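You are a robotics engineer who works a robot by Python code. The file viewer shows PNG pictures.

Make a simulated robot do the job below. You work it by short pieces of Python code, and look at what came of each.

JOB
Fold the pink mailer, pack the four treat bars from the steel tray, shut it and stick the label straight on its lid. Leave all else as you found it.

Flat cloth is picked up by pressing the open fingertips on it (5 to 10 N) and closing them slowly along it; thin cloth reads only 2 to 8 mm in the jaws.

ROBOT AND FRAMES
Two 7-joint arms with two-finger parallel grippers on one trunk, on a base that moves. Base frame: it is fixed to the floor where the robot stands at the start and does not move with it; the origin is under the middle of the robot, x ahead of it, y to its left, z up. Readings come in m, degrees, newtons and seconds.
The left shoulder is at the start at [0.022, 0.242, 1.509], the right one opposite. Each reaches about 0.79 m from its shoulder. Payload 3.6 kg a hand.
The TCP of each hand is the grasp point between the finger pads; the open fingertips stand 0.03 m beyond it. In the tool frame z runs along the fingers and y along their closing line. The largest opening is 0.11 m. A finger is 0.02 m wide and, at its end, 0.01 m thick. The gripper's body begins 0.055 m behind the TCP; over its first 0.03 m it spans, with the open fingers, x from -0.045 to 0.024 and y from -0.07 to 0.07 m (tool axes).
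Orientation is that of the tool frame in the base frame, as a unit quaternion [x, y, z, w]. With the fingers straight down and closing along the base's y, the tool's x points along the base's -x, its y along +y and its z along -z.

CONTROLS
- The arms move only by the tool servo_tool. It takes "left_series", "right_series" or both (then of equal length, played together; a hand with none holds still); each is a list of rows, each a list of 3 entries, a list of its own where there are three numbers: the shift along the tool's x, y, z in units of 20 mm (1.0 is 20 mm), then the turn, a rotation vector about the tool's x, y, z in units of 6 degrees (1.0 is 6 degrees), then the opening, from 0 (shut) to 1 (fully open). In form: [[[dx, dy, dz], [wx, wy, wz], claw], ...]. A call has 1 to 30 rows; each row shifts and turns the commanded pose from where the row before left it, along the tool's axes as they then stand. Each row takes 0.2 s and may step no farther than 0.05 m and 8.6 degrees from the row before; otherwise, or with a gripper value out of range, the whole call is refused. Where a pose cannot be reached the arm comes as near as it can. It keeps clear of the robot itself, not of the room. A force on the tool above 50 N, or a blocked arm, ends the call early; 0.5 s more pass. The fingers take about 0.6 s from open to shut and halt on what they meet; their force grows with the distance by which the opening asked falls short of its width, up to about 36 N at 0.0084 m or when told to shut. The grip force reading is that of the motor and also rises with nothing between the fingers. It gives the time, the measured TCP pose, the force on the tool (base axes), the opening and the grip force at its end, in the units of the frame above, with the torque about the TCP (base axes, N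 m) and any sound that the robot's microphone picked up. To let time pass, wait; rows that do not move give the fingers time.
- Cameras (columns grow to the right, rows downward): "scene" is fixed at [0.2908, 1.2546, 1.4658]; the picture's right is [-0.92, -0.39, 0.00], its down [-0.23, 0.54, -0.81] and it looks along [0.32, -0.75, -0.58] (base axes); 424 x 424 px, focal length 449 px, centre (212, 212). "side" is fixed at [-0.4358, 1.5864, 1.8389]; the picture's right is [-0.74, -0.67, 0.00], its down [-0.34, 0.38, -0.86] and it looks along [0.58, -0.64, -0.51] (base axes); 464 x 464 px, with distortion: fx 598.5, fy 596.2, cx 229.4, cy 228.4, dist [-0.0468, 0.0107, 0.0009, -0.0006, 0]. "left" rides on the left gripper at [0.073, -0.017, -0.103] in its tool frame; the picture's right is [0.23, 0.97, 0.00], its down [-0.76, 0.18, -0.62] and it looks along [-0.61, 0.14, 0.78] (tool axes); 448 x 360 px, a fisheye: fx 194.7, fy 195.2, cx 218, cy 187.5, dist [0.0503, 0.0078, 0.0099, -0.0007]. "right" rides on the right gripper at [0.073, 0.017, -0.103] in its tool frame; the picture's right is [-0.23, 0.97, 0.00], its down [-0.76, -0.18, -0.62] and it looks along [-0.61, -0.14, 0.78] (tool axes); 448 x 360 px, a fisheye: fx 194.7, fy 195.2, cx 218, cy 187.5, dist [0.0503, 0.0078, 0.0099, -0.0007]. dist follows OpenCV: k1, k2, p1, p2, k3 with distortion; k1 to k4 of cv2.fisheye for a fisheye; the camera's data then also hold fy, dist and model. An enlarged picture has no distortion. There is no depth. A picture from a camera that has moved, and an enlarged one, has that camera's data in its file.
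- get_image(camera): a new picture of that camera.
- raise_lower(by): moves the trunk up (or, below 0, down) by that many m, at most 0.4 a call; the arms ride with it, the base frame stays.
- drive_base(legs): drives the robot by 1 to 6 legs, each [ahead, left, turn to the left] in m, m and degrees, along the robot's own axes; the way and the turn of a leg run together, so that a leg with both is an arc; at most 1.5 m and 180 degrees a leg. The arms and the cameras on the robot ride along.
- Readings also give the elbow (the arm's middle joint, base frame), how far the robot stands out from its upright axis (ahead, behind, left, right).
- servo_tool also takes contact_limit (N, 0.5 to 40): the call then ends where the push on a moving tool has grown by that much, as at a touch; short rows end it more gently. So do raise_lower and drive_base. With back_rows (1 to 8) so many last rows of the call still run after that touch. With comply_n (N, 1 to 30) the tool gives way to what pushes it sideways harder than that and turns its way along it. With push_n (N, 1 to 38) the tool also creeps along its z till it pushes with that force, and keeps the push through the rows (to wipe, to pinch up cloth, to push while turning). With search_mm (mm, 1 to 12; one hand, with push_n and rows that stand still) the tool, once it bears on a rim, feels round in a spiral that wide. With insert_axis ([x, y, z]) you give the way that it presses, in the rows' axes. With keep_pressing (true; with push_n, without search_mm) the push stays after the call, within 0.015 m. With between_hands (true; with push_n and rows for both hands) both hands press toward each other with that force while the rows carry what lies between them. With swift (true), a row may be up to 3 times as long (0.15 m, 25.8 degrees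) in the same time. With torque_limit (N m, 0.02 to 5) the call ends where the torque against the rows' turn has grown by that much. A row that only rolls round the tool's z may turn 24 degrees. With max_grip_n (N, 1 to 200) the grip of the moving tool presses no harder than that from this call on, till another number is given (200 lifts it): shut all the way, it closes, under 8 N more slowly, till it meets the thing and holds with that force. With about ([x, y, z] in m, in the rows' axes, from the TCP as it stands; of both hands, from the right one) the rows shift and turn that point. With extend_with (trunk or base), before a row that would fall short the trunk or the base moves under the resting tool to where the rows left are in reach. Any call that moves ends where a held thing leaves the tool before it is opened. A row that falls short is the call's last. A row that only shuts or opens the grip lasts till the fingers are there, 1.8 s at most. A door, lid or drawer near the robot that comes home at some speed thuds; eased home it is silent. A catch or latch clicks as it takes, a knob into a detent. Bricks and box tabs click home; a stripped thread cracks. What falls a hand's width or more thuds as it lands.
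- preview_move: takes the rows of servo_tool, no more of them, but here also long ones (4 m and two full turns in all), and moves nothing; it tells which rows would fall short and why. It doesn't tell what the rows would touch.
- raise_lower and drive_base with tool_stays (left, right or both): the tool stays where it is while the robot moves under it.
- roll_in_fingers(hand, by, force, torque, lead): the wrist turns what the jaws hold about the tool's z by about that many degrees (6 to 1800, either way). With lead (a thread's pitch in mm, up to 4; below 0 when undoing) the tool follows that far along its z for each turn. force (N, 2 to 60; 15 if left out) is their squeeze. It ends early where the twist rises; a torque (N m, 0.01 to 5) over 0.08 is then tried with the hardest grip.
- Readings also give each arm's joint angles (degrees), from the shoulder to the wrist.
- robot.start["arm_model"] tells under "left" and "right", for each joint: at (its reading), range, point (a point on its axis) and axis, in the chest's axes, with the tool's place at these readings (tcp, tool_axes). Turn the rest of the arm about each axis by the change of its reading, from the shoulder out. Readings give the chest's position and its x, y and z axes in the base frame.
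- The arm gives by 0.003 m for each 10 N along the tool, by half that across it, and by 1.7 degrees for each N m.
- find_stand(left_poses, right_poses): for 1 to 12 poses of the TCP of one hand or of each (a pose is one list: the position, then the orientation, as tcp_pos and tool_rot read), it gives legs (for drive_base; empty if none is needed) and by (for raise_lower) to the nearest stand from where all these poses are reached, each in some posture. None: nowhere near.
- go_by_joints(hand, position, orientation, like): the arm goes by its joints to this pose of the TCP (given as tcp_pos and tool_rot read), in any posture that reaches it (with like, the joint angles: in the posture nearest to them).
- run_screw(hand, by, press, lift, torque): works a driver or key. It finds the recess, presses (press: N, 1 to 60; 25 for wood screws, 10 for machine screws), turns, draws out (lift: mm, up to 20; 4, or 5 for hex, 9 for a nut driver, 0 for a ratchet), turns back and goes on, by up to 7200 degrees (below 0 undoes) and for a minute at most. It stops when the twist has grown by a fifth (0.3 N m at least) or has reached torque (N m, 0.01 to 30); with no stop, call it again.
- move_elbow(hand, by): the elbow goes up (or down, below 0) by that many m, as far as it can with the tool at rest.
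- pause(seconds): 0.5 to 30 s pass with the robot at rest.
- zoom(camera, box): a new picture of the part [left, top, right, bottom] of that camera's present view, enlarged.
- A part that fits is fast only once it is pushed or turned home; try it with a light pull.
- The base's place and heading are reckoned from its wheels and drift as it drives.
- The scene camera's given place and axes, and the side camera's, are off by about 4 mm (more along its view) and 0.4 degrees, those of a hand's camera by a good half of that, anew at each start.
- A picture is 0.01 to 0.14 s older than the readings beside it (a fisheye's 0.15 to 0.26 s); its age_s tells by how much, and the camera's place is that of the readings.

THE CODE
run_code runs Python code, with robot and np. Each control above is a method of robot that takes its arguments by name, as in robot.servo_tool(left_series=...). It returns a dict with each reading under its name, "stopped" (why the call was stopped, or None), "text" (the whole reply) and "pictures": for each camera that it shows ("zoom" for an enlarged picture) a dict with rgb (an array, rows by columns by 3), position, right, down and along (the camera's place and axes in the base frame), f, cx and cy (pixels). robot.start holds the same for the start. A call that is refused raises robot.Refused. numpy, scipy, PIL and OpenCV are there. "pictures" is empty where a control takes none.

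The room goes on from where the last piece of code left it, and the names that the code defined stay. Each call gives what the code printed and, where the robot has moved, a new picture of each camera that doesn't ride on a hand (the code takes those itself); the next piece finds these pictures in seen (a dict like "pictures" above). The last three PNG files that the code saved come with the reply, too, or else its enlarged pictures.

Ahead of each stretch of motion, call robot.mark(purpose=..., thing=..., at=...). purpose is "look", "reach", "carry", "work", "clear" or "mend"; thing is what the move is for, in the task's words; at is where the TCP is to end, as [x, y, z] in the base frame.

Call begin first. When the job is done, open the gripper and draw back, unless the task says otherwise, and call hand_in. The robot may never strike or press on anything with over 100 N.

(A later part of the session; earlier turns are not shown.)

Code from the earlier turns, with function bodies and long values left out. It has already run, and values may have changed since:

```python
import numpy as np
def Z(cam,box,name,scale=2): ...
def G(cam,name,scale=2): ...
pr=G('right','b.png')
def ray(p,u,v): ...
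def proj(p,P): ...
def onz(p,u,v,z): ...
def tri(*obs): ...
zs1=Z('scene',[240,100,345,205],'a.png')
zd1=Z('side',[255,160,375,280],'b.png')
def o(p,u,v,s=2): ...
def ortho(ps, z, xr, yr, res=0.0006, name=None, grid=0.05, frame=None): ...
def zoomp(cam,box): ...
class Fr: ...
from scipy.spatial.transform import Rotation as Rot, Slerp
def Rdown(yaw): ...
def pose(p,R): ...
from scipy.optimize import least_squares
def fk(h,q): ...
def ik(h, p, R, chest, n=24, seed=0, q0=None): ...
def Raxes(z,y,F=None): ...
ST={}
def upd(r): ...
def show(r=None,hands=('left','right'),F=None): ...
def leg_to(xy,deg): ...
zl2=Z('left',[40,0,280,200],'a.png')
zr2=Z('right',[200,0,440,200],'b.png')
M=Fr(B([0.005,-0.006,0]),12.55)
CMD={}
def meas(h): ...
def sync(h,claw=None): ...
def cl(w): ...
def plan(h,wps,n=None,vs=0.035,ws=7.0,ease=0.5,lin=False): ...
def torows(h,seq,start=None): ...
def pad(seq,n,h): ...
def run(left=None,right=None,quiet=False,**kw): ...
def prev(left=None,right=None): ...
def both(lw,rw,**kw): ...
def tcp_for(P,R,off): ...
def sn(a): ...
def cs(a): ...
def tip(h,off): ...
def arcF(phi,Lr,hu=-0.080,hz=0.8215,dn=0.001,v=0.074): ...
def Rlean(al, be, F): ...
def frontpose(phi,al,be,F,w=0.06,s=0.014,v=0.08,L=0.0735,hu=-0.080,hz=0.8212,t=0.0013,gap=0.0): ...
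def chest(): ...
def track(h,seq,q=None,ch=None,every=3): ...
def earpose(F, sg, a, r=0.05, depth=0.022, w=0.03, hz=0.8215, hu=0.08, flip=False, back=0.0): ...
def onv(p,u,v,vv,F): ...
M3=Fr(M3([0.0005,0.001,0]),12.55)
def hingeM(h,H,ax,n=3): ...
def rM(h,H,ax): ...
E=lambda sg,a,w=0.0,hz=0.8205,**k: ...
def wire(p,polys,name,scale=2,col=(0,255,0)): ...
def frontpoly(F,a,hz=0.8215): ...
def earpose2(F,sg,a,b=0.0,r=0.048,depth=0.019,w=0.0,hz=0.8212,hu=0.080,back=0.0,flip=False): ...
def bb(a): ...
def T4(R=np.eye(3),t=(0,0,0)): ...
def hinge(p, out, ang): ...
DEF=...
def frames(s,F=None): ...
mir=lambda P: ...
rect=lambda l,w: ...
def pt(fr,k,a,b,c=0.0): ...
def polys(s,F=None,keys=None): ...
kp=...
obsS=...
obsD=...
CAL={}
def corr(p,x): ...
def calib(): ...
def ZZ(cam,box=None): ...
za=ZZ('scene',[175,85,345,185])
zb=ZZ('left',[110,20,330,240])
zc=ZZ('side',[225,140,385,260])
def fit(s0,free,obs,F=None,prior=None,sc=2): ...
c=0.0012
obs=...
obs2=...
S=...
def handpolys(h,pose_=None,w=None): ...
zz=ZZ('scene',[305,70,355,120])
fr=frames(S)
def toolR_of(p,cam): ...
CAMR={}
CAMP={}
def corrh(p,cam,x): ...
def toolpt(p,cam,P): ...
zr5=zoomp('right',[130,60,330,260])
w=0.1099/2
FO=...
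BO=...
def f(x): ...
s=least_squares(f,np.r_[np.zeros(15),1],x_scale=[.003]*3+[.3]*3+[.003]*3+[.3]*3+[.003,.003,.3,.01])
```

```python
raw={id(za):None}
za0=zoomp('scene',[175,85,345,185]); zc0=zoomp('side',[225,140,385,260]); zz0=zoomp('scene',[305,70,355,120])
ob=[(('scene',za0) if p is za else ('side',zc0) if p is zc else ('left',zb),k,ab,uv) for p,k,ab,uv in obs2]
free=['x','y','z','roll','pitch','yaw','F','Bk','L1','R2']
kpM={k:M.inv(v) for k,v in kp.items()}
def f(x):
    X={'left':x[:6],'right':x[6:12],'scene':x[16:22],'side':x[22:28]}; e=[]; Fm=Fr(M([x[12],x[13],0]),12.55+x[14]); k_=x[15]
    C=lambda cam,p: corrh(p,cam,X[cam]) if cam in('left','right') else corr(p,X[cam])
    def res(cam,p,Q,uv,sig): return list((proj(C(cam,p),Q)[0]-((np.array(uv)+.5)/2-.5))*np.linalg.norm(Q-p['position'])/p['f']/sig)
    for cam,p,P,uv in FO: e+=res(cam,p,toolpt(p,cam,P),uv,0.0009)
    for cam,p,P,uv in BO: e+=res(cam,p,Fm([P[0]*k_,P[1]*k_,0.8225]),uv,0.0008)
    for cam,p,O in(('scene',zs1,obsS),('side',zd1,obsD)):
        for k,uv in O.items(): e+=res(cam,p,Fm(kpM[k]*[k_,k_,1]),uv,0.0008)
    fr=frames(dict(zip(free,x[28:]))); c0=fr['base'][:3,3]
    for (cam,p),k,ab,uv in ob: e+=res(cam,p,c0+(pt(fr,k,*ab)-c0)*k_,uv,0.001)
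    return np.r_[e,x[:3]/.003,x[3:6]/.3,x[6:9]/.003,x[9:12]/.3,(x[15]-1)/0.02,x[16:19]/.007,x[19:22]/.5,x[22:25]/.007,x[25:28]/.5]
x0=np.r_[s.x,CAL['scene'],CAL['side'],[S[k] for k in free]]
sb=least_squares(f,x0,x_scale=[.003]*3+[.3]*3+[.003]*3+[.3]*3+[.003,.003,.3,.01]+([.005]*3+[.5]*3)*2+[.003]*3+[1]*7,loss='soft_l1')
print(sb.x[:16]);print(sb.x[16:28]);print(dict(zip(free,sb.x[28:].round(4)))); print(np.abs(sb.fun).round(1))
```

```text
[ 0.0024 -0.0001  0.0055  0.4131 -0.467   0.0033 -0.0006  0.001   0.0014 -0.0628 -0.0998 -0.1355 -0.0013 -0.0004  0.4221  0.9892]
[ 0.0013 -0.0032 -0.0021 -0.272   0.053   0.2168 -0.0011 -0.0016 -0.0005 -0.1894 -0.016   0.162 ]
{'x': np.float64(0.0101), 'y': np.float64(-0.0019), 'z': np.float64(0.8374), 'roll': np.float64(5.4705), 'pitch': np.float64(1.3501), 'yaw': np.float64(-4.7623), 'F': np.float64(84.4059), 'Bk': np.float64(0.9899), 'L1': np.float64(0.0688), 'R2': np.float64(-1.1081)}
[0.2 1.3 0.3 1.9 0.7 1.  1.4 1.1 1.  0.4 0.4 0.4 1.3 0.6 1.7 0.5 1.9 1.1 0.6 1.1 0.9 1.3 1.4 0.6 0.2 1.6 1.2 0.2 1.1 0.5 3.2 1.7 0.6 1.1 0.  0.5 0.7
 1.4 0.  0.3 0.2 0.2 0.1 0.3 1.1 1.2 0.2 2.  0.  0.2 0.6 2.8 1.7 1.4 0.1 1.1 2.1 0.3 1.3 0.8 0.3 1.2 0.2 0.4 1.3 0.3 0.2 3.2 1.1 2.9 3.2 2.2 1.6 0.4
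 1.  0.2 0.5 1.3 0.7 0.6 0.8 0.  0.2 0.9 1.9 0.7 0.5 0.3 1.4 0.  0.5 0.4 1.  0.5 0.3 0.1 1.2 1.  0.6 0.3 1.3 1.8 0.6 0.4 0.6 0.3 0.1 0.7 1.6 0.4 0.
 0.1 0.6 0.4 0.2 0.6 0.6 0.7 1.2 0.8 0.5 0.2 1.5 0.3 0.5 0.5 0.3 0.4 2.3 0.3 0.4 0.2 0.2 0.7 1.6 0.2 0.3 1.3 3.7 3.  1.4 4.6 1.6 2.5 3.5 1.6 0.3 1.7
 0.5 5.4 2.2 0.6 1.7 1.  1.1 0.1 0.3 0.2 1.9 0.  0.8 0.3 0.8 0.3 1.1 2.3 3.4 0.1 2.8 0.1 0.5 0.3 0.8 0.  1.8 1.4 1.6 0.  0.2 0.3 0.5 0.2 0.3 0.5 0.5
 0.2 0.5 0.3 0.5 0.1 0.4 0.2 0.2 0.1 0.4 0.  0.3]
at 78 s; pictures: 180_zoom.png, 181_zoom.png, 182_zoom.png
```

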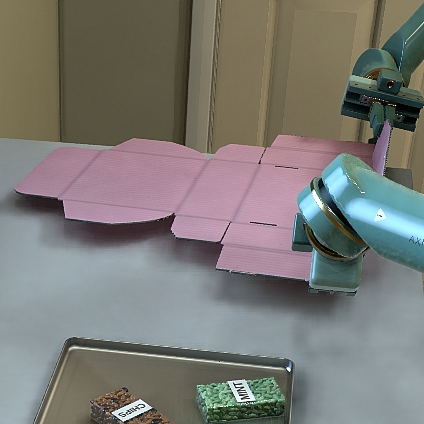

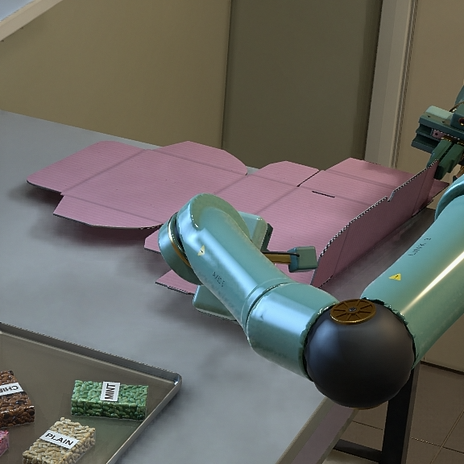

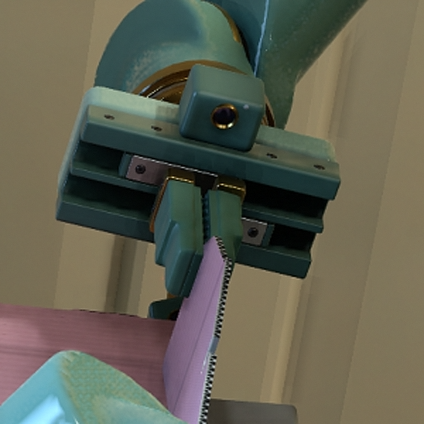

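```python
CAL={'scene':sb.x[16:22],'side':sb.x[22:28]}; CALH={'left':sb.x[:6],'right':sb.x[6:12]}; K=0.989
def ZZ(cam,box=None):
    p=zoomp(cam,box) if box is not None else robot.get_image(camera=cam)['pictures'][cam]
    return corr(p,CAL[cam]) if cam in CAL else corrh(p,cam,CALH[cam])
def hinge(p,out,ang):
    out=np.array(out,float); z=np.array([0,0,1.]); R=np.stack([out,np.cross(z,out),z],1)
    return T4(R,np.array(p)*K)@T4(Rot.from_rotvec([0,-np.radians(ang),0]).as_matrix())
def pt(fr,k,a,b,c=0.0): return (fr[k]@[a*K,b*K,c,1])[:3]
S={**DEF,**dict(zip(free,sb.x[28:]))}
pR=ZZ('right'); wire(pR,polys(S),'a.png')
fr=frames(S); print('flap tip',M3.inv(pt(fr,'L3',0.072,0)))
```

```text
flap tip [0.0333 0.2694 0.8637]
at 78 s; pictures: a.png
```

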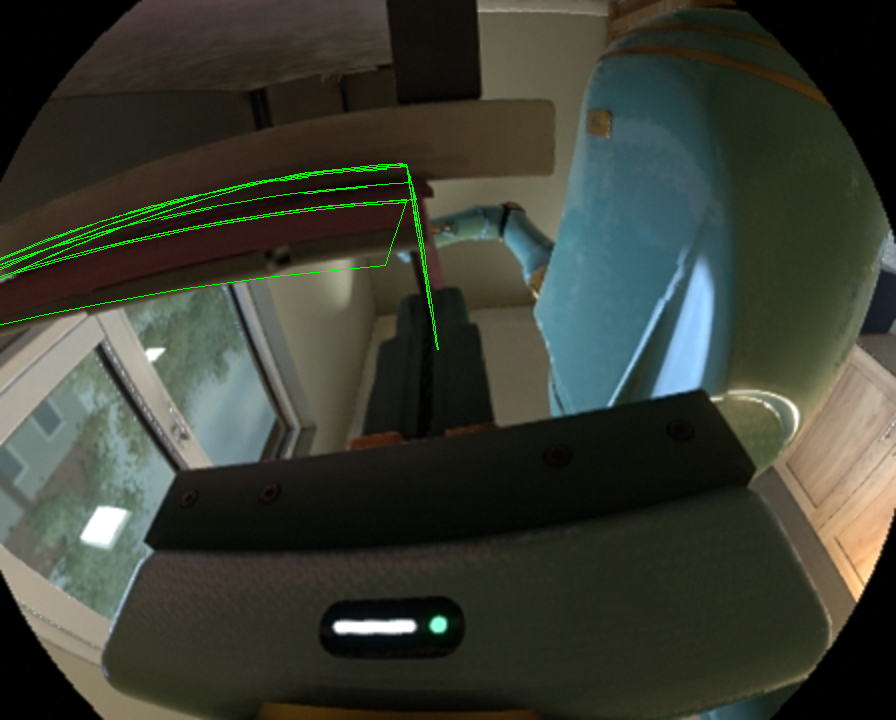

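```python
for uv in ((600,60),(575,140),(555,230),(535,310),(550,390)):
    print(uv,onv(pR,uv[0]/2,uv[1]/2,0.05,M3))
M3=Fr(M3([0,0,0]),12.55)
def flappose(F,g,t1,psi,depth=0.026,w=0.0,u=0.0,back=0.0,hz=0.8212,split=0.5,xs=-1):
    # pinch of the inner flap of side g (+1 left, -1 right); tool x along xs*u
    d=lambda a:np.array([0,g*cs(a),sn(a)])
    P=np.array([u,g*0.1226,hz])+0.0722*d(t1)+0.0074*d(t1+psi*split)+(0.0712-depth+0.03+back)*d(t1+psi)
    z=-d(t1+psi); x=np.array([xs,0,0.])
    return [F(P),Raxes(z,np.cross(z,x),F),cl(w)]
Fy=Fr(M3([0.0333,0.2694,0]),12.55-4.8)
zdir=np.array([0,-cs(20),-sn(20)]); Rg=Raxes(zdir,np.cross(zdir,[-1,0,0]),Fy)
def gp(depth,w): return [Fy(np.array([0,-0.012,0.8626])+zdir*(depth-0.012-0.03)),Rg,cl(w)]
sync('left')
c=CMD['left']
Lp=plan('left',[(c[0]+M3.R@[0.02,0.018,-0.008],Slerp([0,1],Rot.concatenate([c[1],Rg]))(0.5),cl(0.04)),gp(-0.008,0.034),gp(0.026,0.03)],vs=0.02,ws=6)
for x in Lp: print(M3.inv(x[0]+x[1].apply([0,x[2]*0.055,0.03])),M3.inv(x[0]+x[1].apply([0,0.058,-0.055])))
prev(Lp)
```

```text
(600, 60) [-0.2326  0.05    0.7478]
(575, 140) [-0.214   0.05    0.8193]
(555, 230) [-0.2014  0.05    0.9046]
(535, 310) [-0.1883  0.05    0.9921]
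(550, 390) [-0.2189  0.05    1.1041]
[-0.0159  0.2805  0.867 ] [-0.015   0.3689  0.8913]
[-0.0085  0.2844  0.8663] [-0.0062  0.3752  0.8831]
[0.0014 0.2858 0.8646] [0.0056 0.3786 0.8727]
[0.0188 0.2851 0.8597] [0.0246 0.3786 0.8599]
[0.0332 0.2826 0.8544] [0.0407 0.3763 0.8466]
[0.0355 0.2764 0.8497] [0.0434 0.3703 0.8396]
[0.0341 0.2623 0.846 ] [0.042  0.3563 0.8352]
[0.0316 0.2494 0.8437] [0.0395 0.3437 0.8324]
preview left 8 every row is in reach
at 78 s; pictures: scene, side
```

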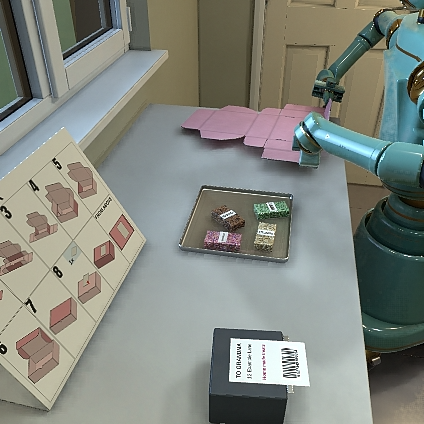

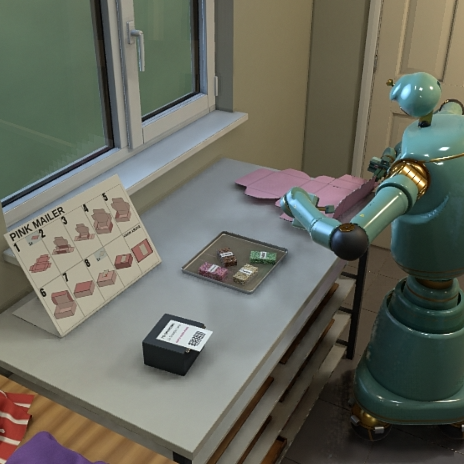

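```python
robot.mark(purpose='reach',thing='pink mailer left flap',at=list(map(float,Lp[-1][0])))
r=run(left=Lp)
zb=ZZ('left',[110,20,330,240]); wire(zb,polys(S)+handpolys('left')[:4],'a.png')
```

```text
left err mm [-2.1 -1.3  0.8] deg 0.18
t 80.4 stopped: None
  left tcp(box) [-0.013   0.1771  0.8689] F [-0.3039 -0.4446 -0.6   ] T [-0.0032  0.0315 -0.02  ] w 0.0303 gf 0.2 
     q [42.9, 66.3, -45.4, 106.7, 157.2, -72.7, 23.3] elbow [0.2342, 0.4216, 0.9782]
at 80 s; pictures: scene, side, a.png
```

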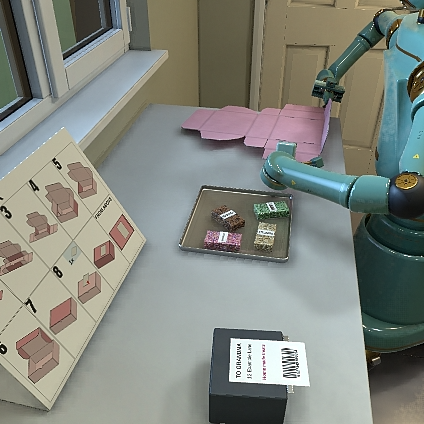

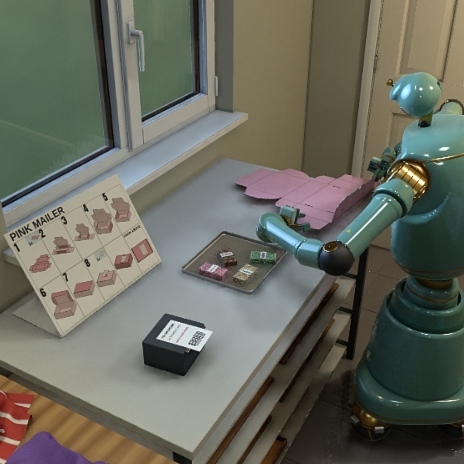

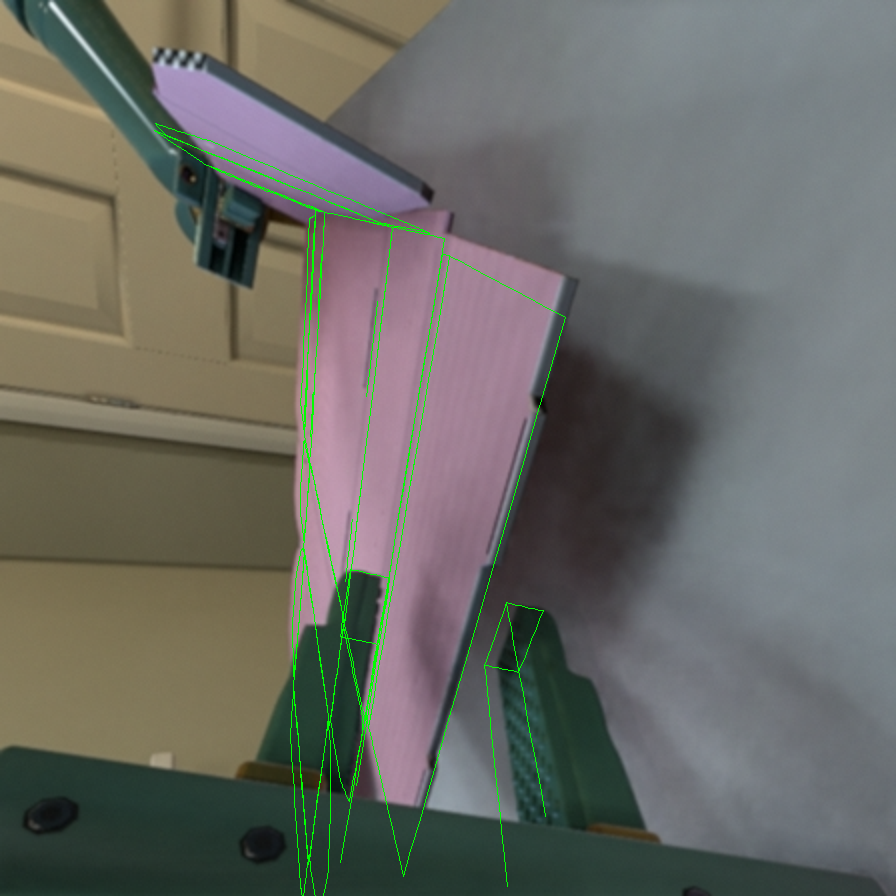

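```python
zb=ZZ('left',[110,20,330,240]); za=ZZ('scene',[175,85,345,185]); zc=ZZ('side',[225,140,385,260])
wire(za,[],'a.png'); wire(zb,handpolys('left')[:4],'b.png'); wire(zc,[],'c.png')
```

```text
at 80 s; pictures: a.png, b.png, c.png
```

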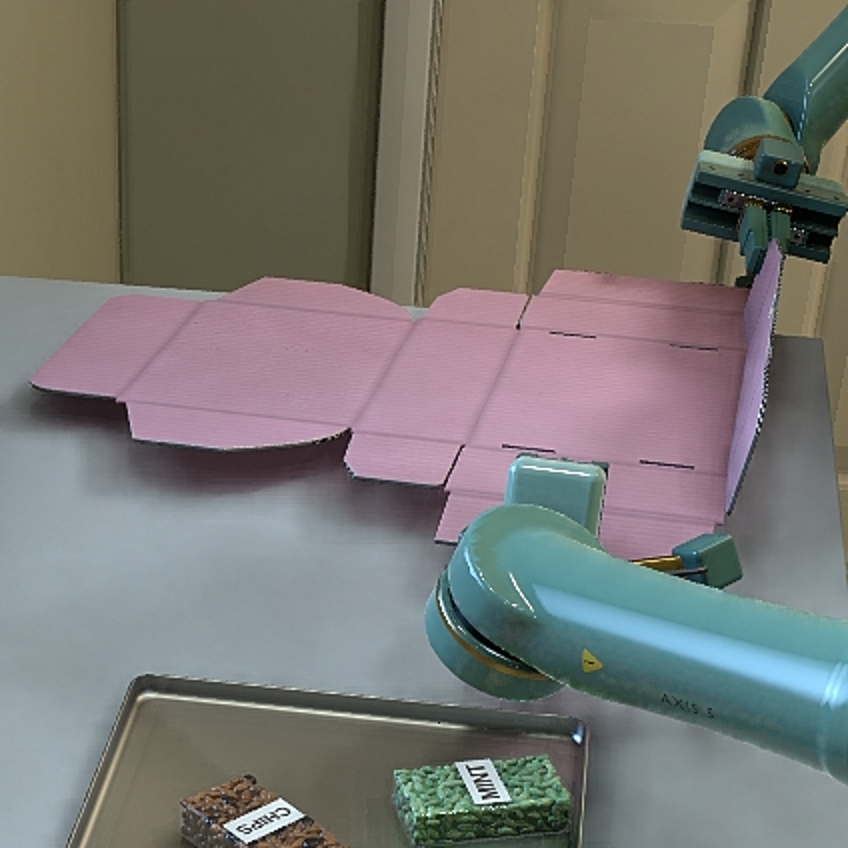

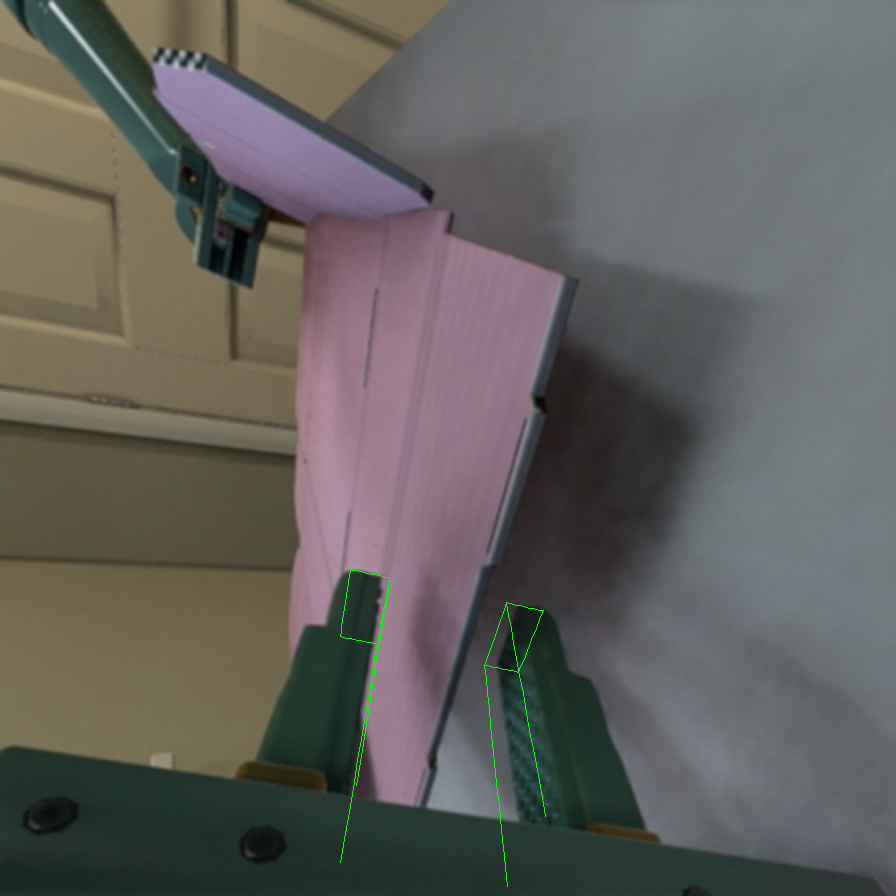

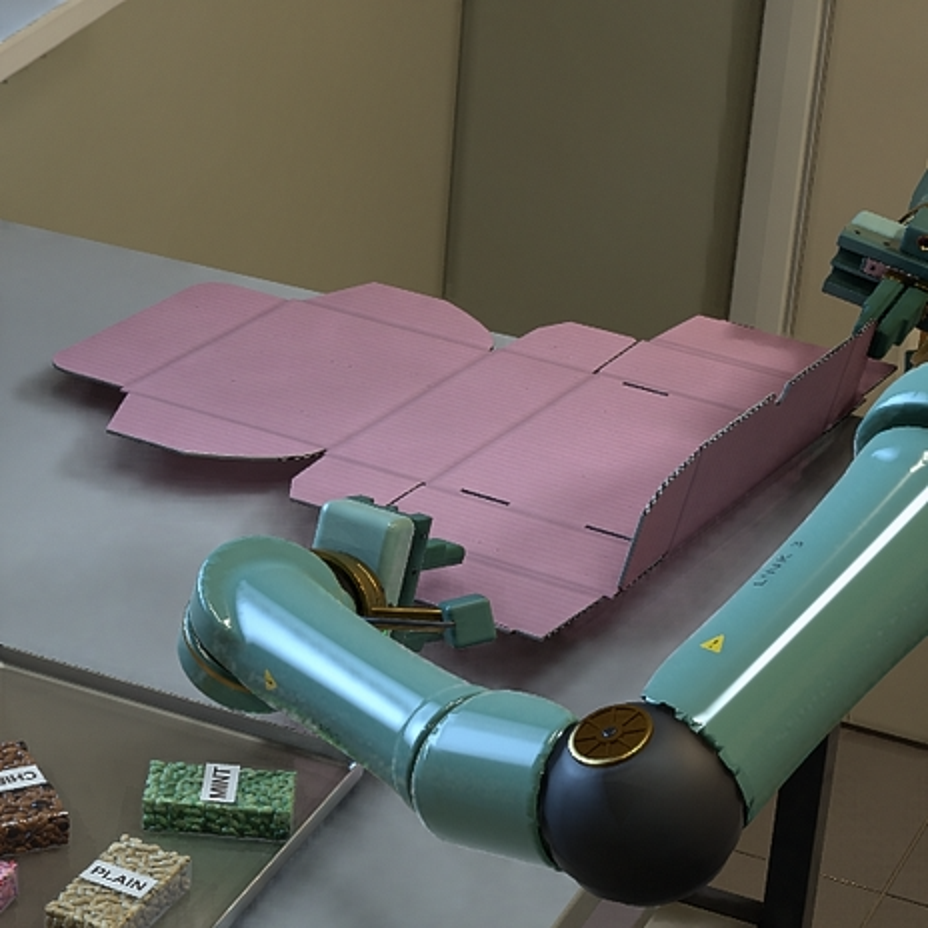

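```python
c=0.0012
obs=[(za,'base',(0.058,0.118,c),(502,445)),(za,'base',(0.026,0.118,c),(555,451)),(za,'base',(0.058,-0.118,c),(550,332)),(za,'base',(0.026,-0.118,c),(596,336)),(za,'base',(-0.058,0.118,c),(694,467)),(za,'base',(-0.026,0.118,c),(640,461)),(za,'base',(-0.058,-0.118,c),(717,349)),
(za,'L3',(0.072,-0.074,c),(435,540)),(za,'dL',(0.0655,-0.126,c),(132,437)),(za,'dR',(0.0655,0.126,c),(265,277)),(za,'R3',(0.072,0.074,c),(553,270)),
(zb,'L3',(0.072,0.074,c),(565,276)),(zb,'base',(-0.058,0.118,c),(376,288)),(zb,'base',(-0.026,0.118,c),(366,388)),(zb,'eFL',(0.076,0.054,0),(205,59)),(zb,'L1',(0.073,0.08,c),(448,211)),
(zc,'L3',(0.072,0.074,c),(542,637)),(zc,'dL',(0.0655,-0.126,c),(107,428)),(zc,'dR',(0.0655,0.126,c),(375,283)),(zc,'R3',(0.072,0.074,c),(696,316)),(zc,'R3',(0.072,-0.074,c),(896,365)),(zc,'base',(0.058,-0.118,c),(623,382)),(zc,'base',(0.026,-0.118,c),(668,394)),(zc,'base',(0.058,0.118,c),(461,490)),(zc,'base',(0.026,0.118,c),(509,503)),(zc,'base',(-0.026,0.118,c),(586,526)),(zc,'eFL',(0.076,0.054,0),(642,517))]
S=fit(S,['x','y','z','roll','pitch','yaw','F','Bk','L1','R2','eFL'],obs,prior={'Bk':3,'L1':2,'eFL':3})
fr=frames(S); P,R=meas('left')
for a in ((0.072,0),(0.072,0.074),(0.072,-0.074),(0,0)): print(a,R.inv().apply(pt(fr,'L3',*a)-P))
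wire(zb,polys(S),'b.png'); wire(zc,polys(S),'c.png')
```

```text
{'x': 0.0083, 'y': 0.002, 'z': 0.8384, 'roll': 5.5, 'pitch': 0.9, 'yaw': -4.2, 'F': 77.3, 'Bk': 0.7, 'L1': -0.2, 'R2': -1.0, 'eFL': -0.1}
res mm [1.4 0.5 0.6 0.3 0.9 0.8 1.  0.6 1.1 0.6 1.8 3.1 1.6 0.5 1.8 0.8 1.4 1.2 2.  0.1 0.3 0.5 1.  0.2 0.8 1.1 2. ]
(0.072, 0) [ 0.0033  0.0051 -0.0004]
(0.072, 0.074) [0.0765 0.0036 0.0001]
(0.072, -0.074) [-0.0699  0.0066 -0.0009]
(0, 0) [ 0.0025 -0.0128  0.0685]
at 80 s; pictures: b.png, c.png
```

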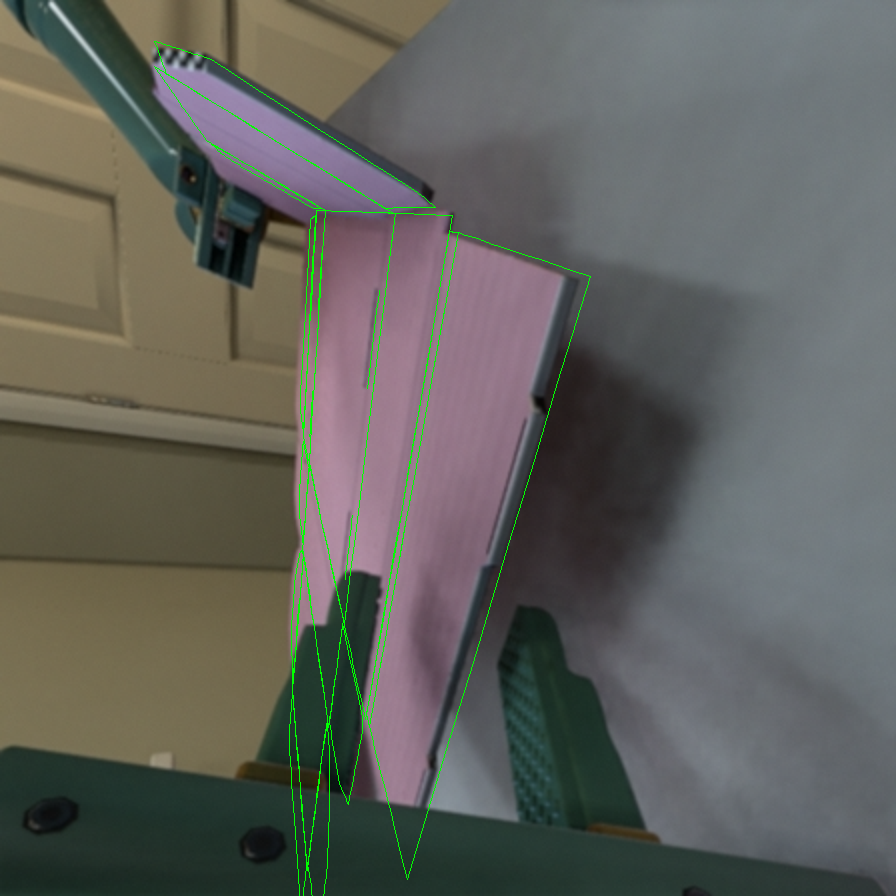

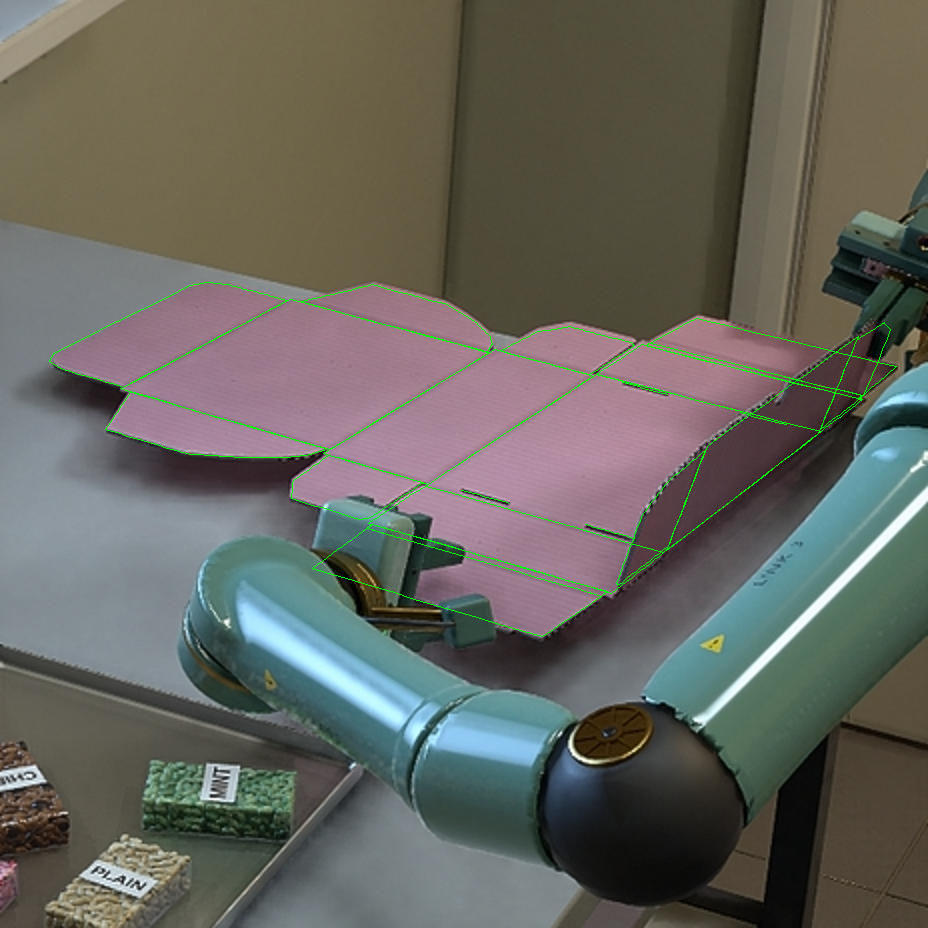

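```python
N=Fr(M3([0.004,0.0,0]),12.97)
def earpose2(F,sg,a,b=0.0,r=0.048,depth=0.019,w=0.0,hz=0.8212,hu=0.0791,back=0.0,flip=False):
    rad=np.array([sg*cs(a),0,sn(a)]); n=np.array([-sg*sn(a),0,cs(a)])
    e=np.array([0,-1.,0])*cs(b)+n*sn(b); z=-e; x=rad if flip else -rad
    R=Raxes(z,np.cross(z,x),F)
    return [F(np.array([sg*hu,-0.1187,hz])+r*rad+e*(0.0752-depth+0.03+back)),R,cl(w)]
FP=lambda t1,psi,w=0.0,**k: flappose(N,1,t1,psi,depth=0.029,u=0.003,w=w,**k)
cL=CMD['left']; CMD['left']=[cL[0],cL[1],0.0]
Lp=plan('left',[FP(0,38)],n=6,ease=0.3)+[FP(0,a) for a in (45,53,61,69,77,85,93,101,109,116,123,129,133,135)]
prev(Lp); track('left',Lp,every=5); CMD['left']=cL
cR=CMD['right']; CMD['right']=[cR[0],cR[1],cl(0.03)]
def Rroll(a): return earpose2(N,-1,a)[1]
Rp=plan('right',[(N([-0.085,-0.245,0.875]),Rroll(90)),(N([0.02,-0.25,0.885]),Rroll(135)),(N([0.125,-0.245,0.855]),Rroll(172)),earpose2(N,1,0,w=0.03,back=0.03)],ws=7.5)
print(len(Rp)); prev(right=Rp); track('right',Rp+[earpose2(N,1,a) for a in range(0,136,15)],every=4); CMD['right']=cR
```

```text
preview left 20 every row is in reach
0 [ 43.  68. -46. 109. 154. -71.  25.] res 0.000 elbow [-0.21  0.58  0.99]
5 [ 48.  73. -50. 124. 131. -62.  46.] res 0.000 elbow [-0.22  0.59  1.01]
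10 [  84.   52.  -71.  131.  120. -106.  111.] res 0.000 elbow [-0.09  0.53  1.03]
15 [ 111.   17. -104.  115.  141. -128.  143.] res 0.000 elbow [0.01 0.36 1.13]
19 [ 116.   -2. -117.  101.  154. -134.  147.] res 0.000 elbow [0.01 0.26 1.15]
17
preview right 17 every row is in reach
0 [ 16.  91. -50. 112. -23.  80.  12.] res 0.000 elbow [-0.27 -0.5   1.08]
4 [ 21.  87. -47. 104. -28.  88.  39.] res 0.000 elbow [-0.27 -0.5   1.06]
8 [ 35.  75. -47.  92. -38.  92.  81.] res 0.000 elbow [-0.24 -0.48  1.01]
12 [ 55.  58. -55.  67. -50. 104. 111.] res 0.000 elbow [-0.16 -0.44  0.97]
16 [ 58.  49. -61.  53. -54. 109. 122.] res 0.000 elbow [-0.13 -0.4   0.94]
20 [ 51.  53. -51.  71. -52.  96.  90.] res 0.000 elbow [-0.15 -0.42  0.94]
24 [ 36.  59. -37.  85. -52.  91.  36.] res 0.000 elbow [-0.2  -0.44  0.94]
26 [ 29.  59. -31.  88. -54.  91.   5.] res 0.000 elbow [-0.22 -0.44  0.93]
at 80 s; pictures: scene, side
```

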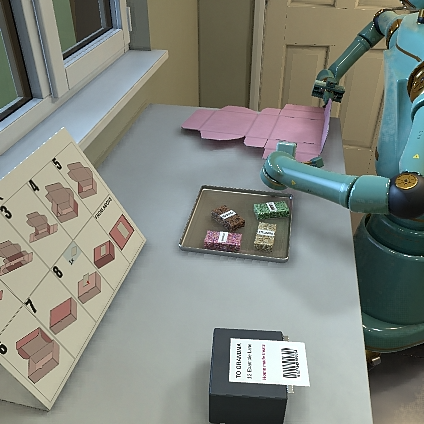

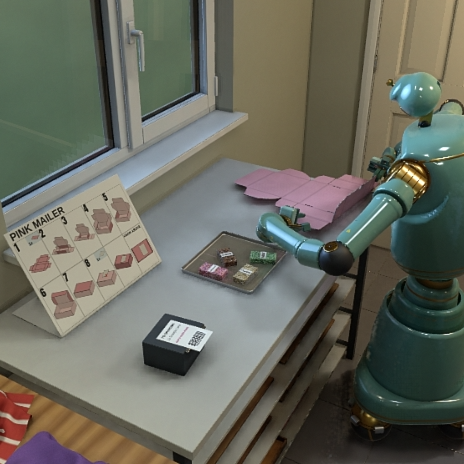

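```python
robot.mark(purpose='mend',thing='lay the pink mailer square again',at=list(map(float,FP(0,38)[0])))
r=run(left=[[cL[0],cL[1],0.0]],max_grip_n=30,quiet=True)
r=run(right=[[cR[0],cR[1],cl(0.03)]],quiet=True)
r=run([CMD['left']]*3+Lp[:6],Rp)
za=ZZ('scene',[175,85,365,205]); zc=ZZ('side',[225,140,385,260]); pR=ZZ('right',[130,60,330,260])
S={**DEF,'F':77,'L2':19,'L3':19}
wire(za,polys(S,N),'a.png'); wire(zc,polys(S,N),'b.png'); wire(pR,polys(S,N),'c.png')
```

```text
left err mm [ 0.3 -0.4  0.2] deg 0.77
   right err mm [ 2.  -1.1 -5.4] deg 1.06
t 86.2 stopped: None
  left tcp(box) [-0.0391  0.1643  0.8683] F [ 0.4446 -0.3039  2.    ] T [-0.3177  0.1834  0.07  ] w 0.0021 gf 35.7 
     q [47.9, 73.3, -49.9, 123.7, 131.3, -60.9, 45.1] elbow [0.2212, 0.4351, 1.0133]
  right tcp(box) [ 0.0903 -0.329   0.8158] F [ 0.6833 -0.1521  0.3   ] T [ 0.0369 -0.0185  0.01  ] w 0.0297 gf 0.1 
     q [56.4, 48.4, -58.6, 52.5, -56.1, 109.7, 122.7] elbow [0.5218, -0.5148, 0.9385]
at 86 s; pictures: scene, side, a.png, b.png, c.png
```

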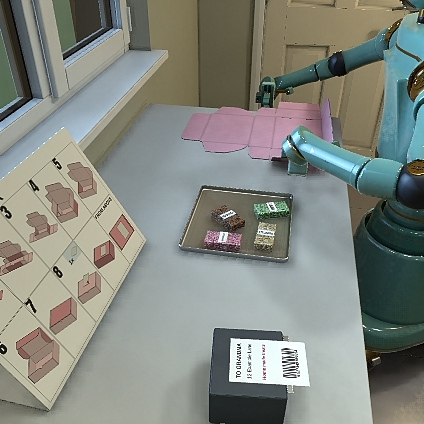

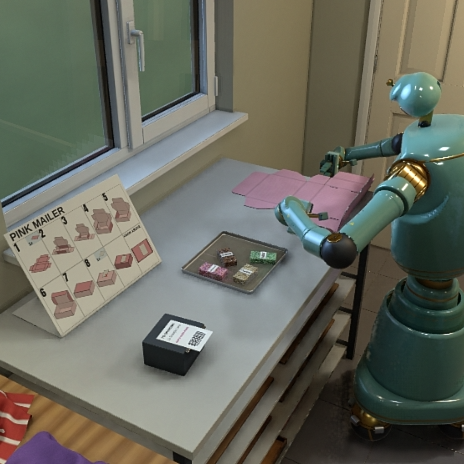

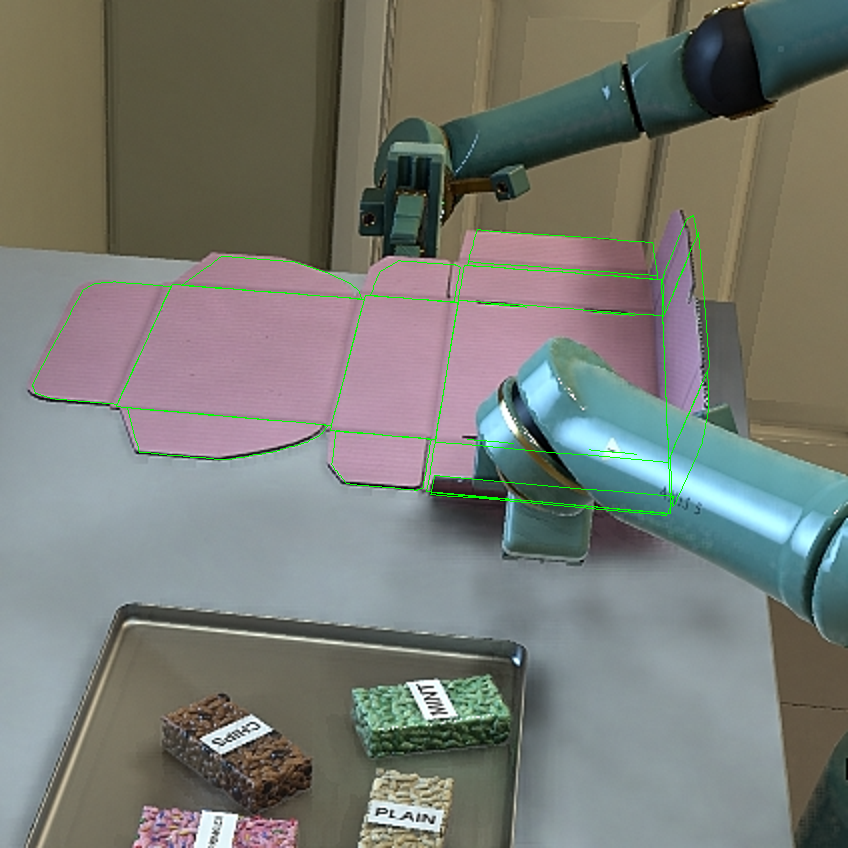

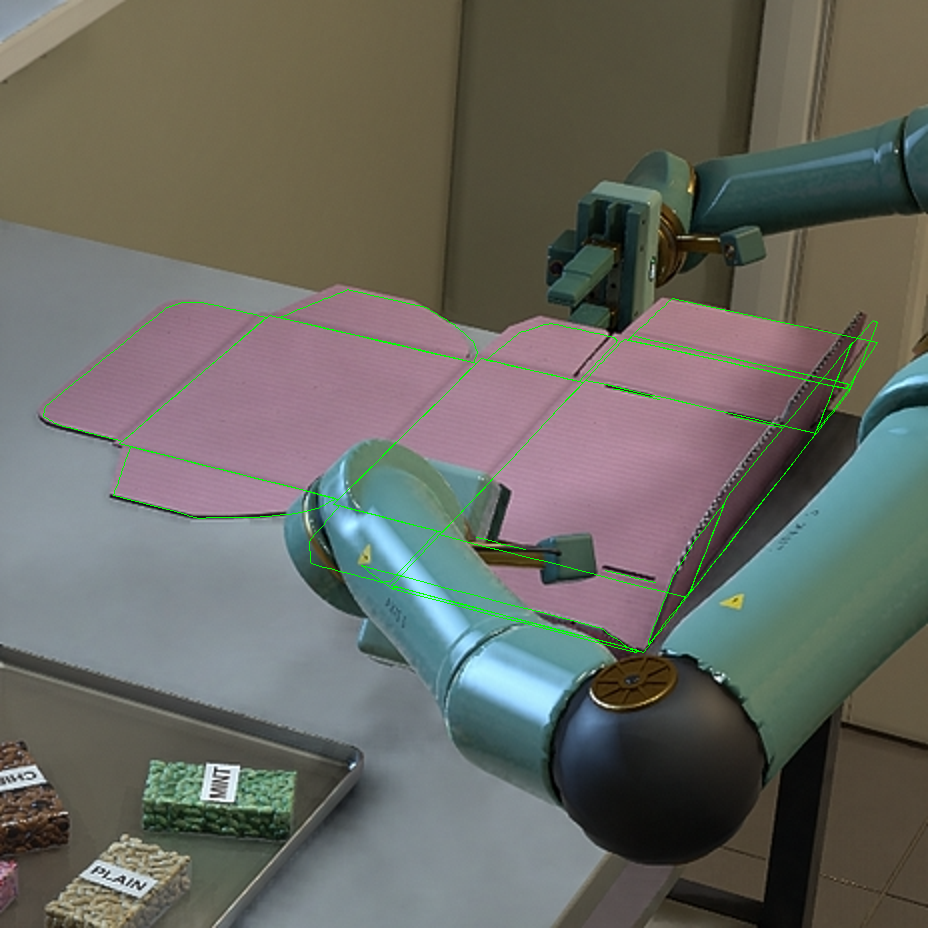

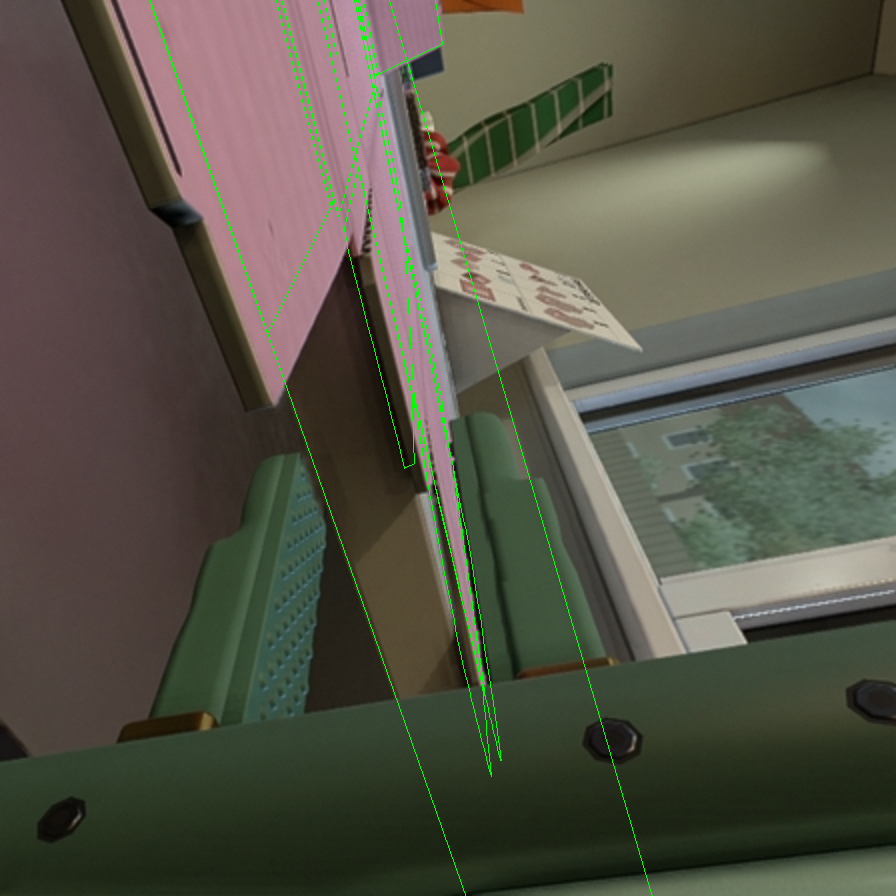

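```python
robot.mark(purpose='work',thing='break the left roll-over crease',at=list(map(float,FP(0,135)[0])))
uax=N.R@[1,0,0]; HL=N([0,0.198,0.823])
r=run(left=Lp[6:],contact_limit=12)
print('M',rM('left',HL,uax))
S={**DEF,'F':77,'L2':67,'L3':68}
za=ZZ('scene',[230,65,380,215]); pL=ZZ('left')
wire(za,polys(S,N),'a.png'); wire(pL,polys(S,N),'b.png')
```

```text
left err mm [ 0.6 -0.2  1. ] deg 0.3
t 91.7 stopped: None
  left tcp(box) [-0.038   0.0524  0.8801] F [-0.0652 -0.2928  0.5   ] T [-0.0097  0.0944  0.05  ] w 0.0019 gf 35.8 
     q [117.4, -2.6, -118.8, 100.7, 152.6, -130.3, 143.7] elbow [0.5144, 0.1606, 1.1593]
M -0.018
at 92 s; pictures: scene, side, a.png, b.png
```

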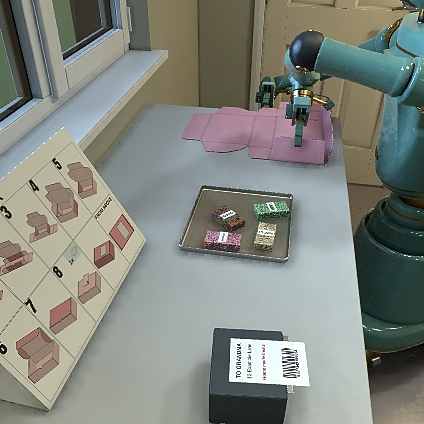

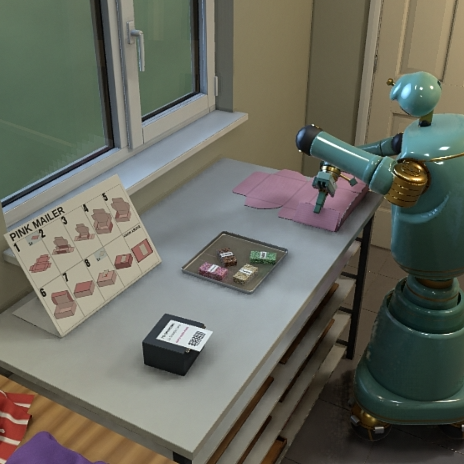

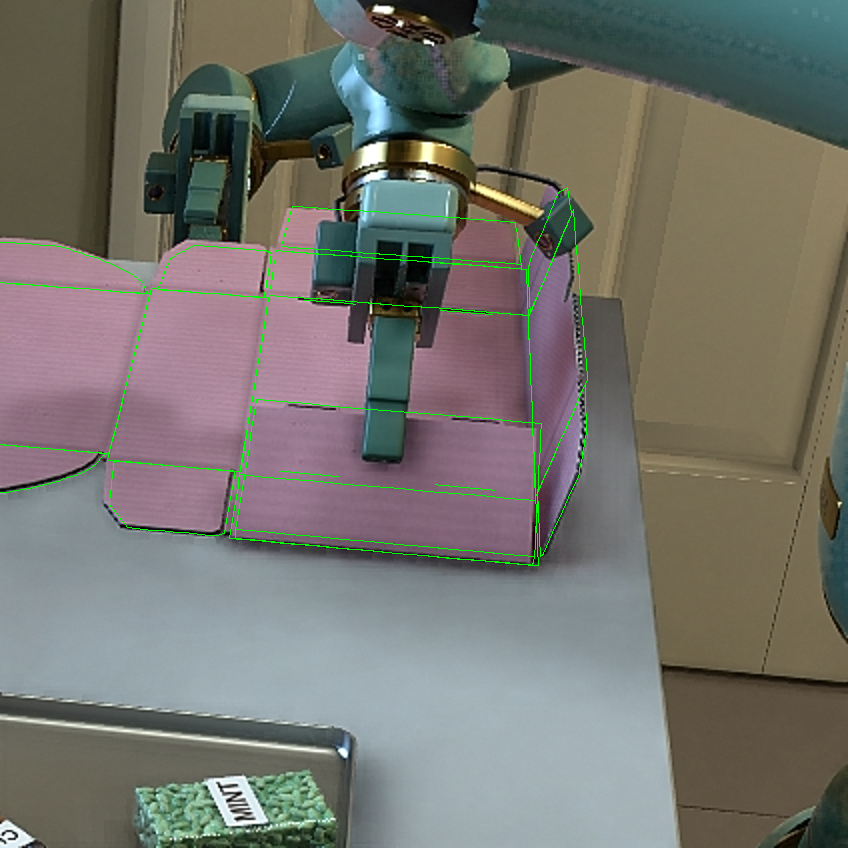

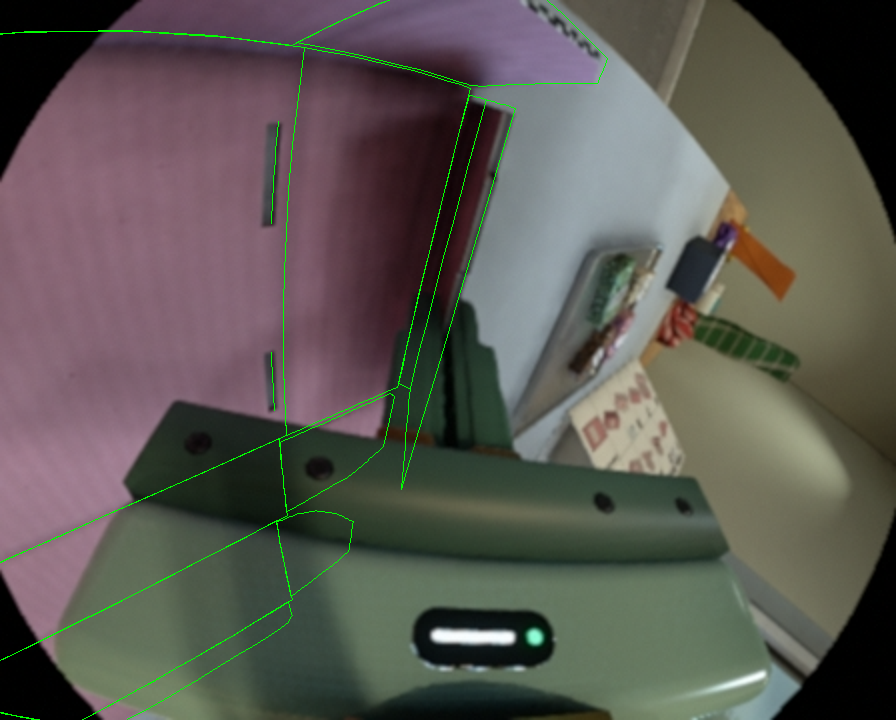

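```python
r=run(left=[FP(0,a) for a in (131,124,116,108,102,100)]+[FP(0,100)]*2)
print('M',rM('left',HL,uax))
robot.mark(purpose='clear',thing='pink mailer left flap',at=list(map(float,FP(0,100)[0])))
r=run(left=[FP(0,100,w=0.025),FP(0,100,w=0.05),FP(0,100,w=0.08),FP(0,100,w=0.08)])
za=ZZ('scene',[230,65,380,215]); pL=ZZ('left'); zc=ZZ('side',[245,140,385,260])
wire(za,sum([polys({'F':77,'L2':a/2,'L3':a/2},N,['L3']) for a in (70,90,110)],[]),'a.png',col=[(255,0,0),(255,255,0),(0,255,0)])
wire(pL,sum([polys({'F':77,'L2':a/2,'L3':a/2},N,['L3']) for a in (70,90,110)],[]),'b.png',col=[(255,0,0),(255,255,0),(0,255,0)])
wire(zc,[],'c.png')
```

```text
left err mm [ 0.5 -1.2  0.9] deg 0.22
t 93.4 stopped: None
  left tcp(box) [-0.0384  0.0918  0.8989] F [-0.2063 -0.4663 -0.3   ] T [-0.0911  0.051  -0.01  ] w 0.0019 gf 36.1 
     q [108.2, 31.3, -96.4, 123.6, 130.2, -116.3, 131.0] elbow [0.4521, 0.3266, 1.1135]
M -0.052
   left err mm [ 1.2 -1.6  1.4] deg 0.54
t 95.0 stopped: None
  left tcp(box) [-0.0376  0.0914  0.8994] F [-0.6291 -0.0648 -0.3   ] T [ 0.0043  0.0195 -0.01  ] w 0.0799 gf 0.1 
     q [108.4, 31.1, -96.5, 124.0, 130.0, -116.2, 131.5] elbow [0.4528, 0.3291, 1.1127]
at 95 s; pictures: scene, side, a.png, b.png, c.png
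```

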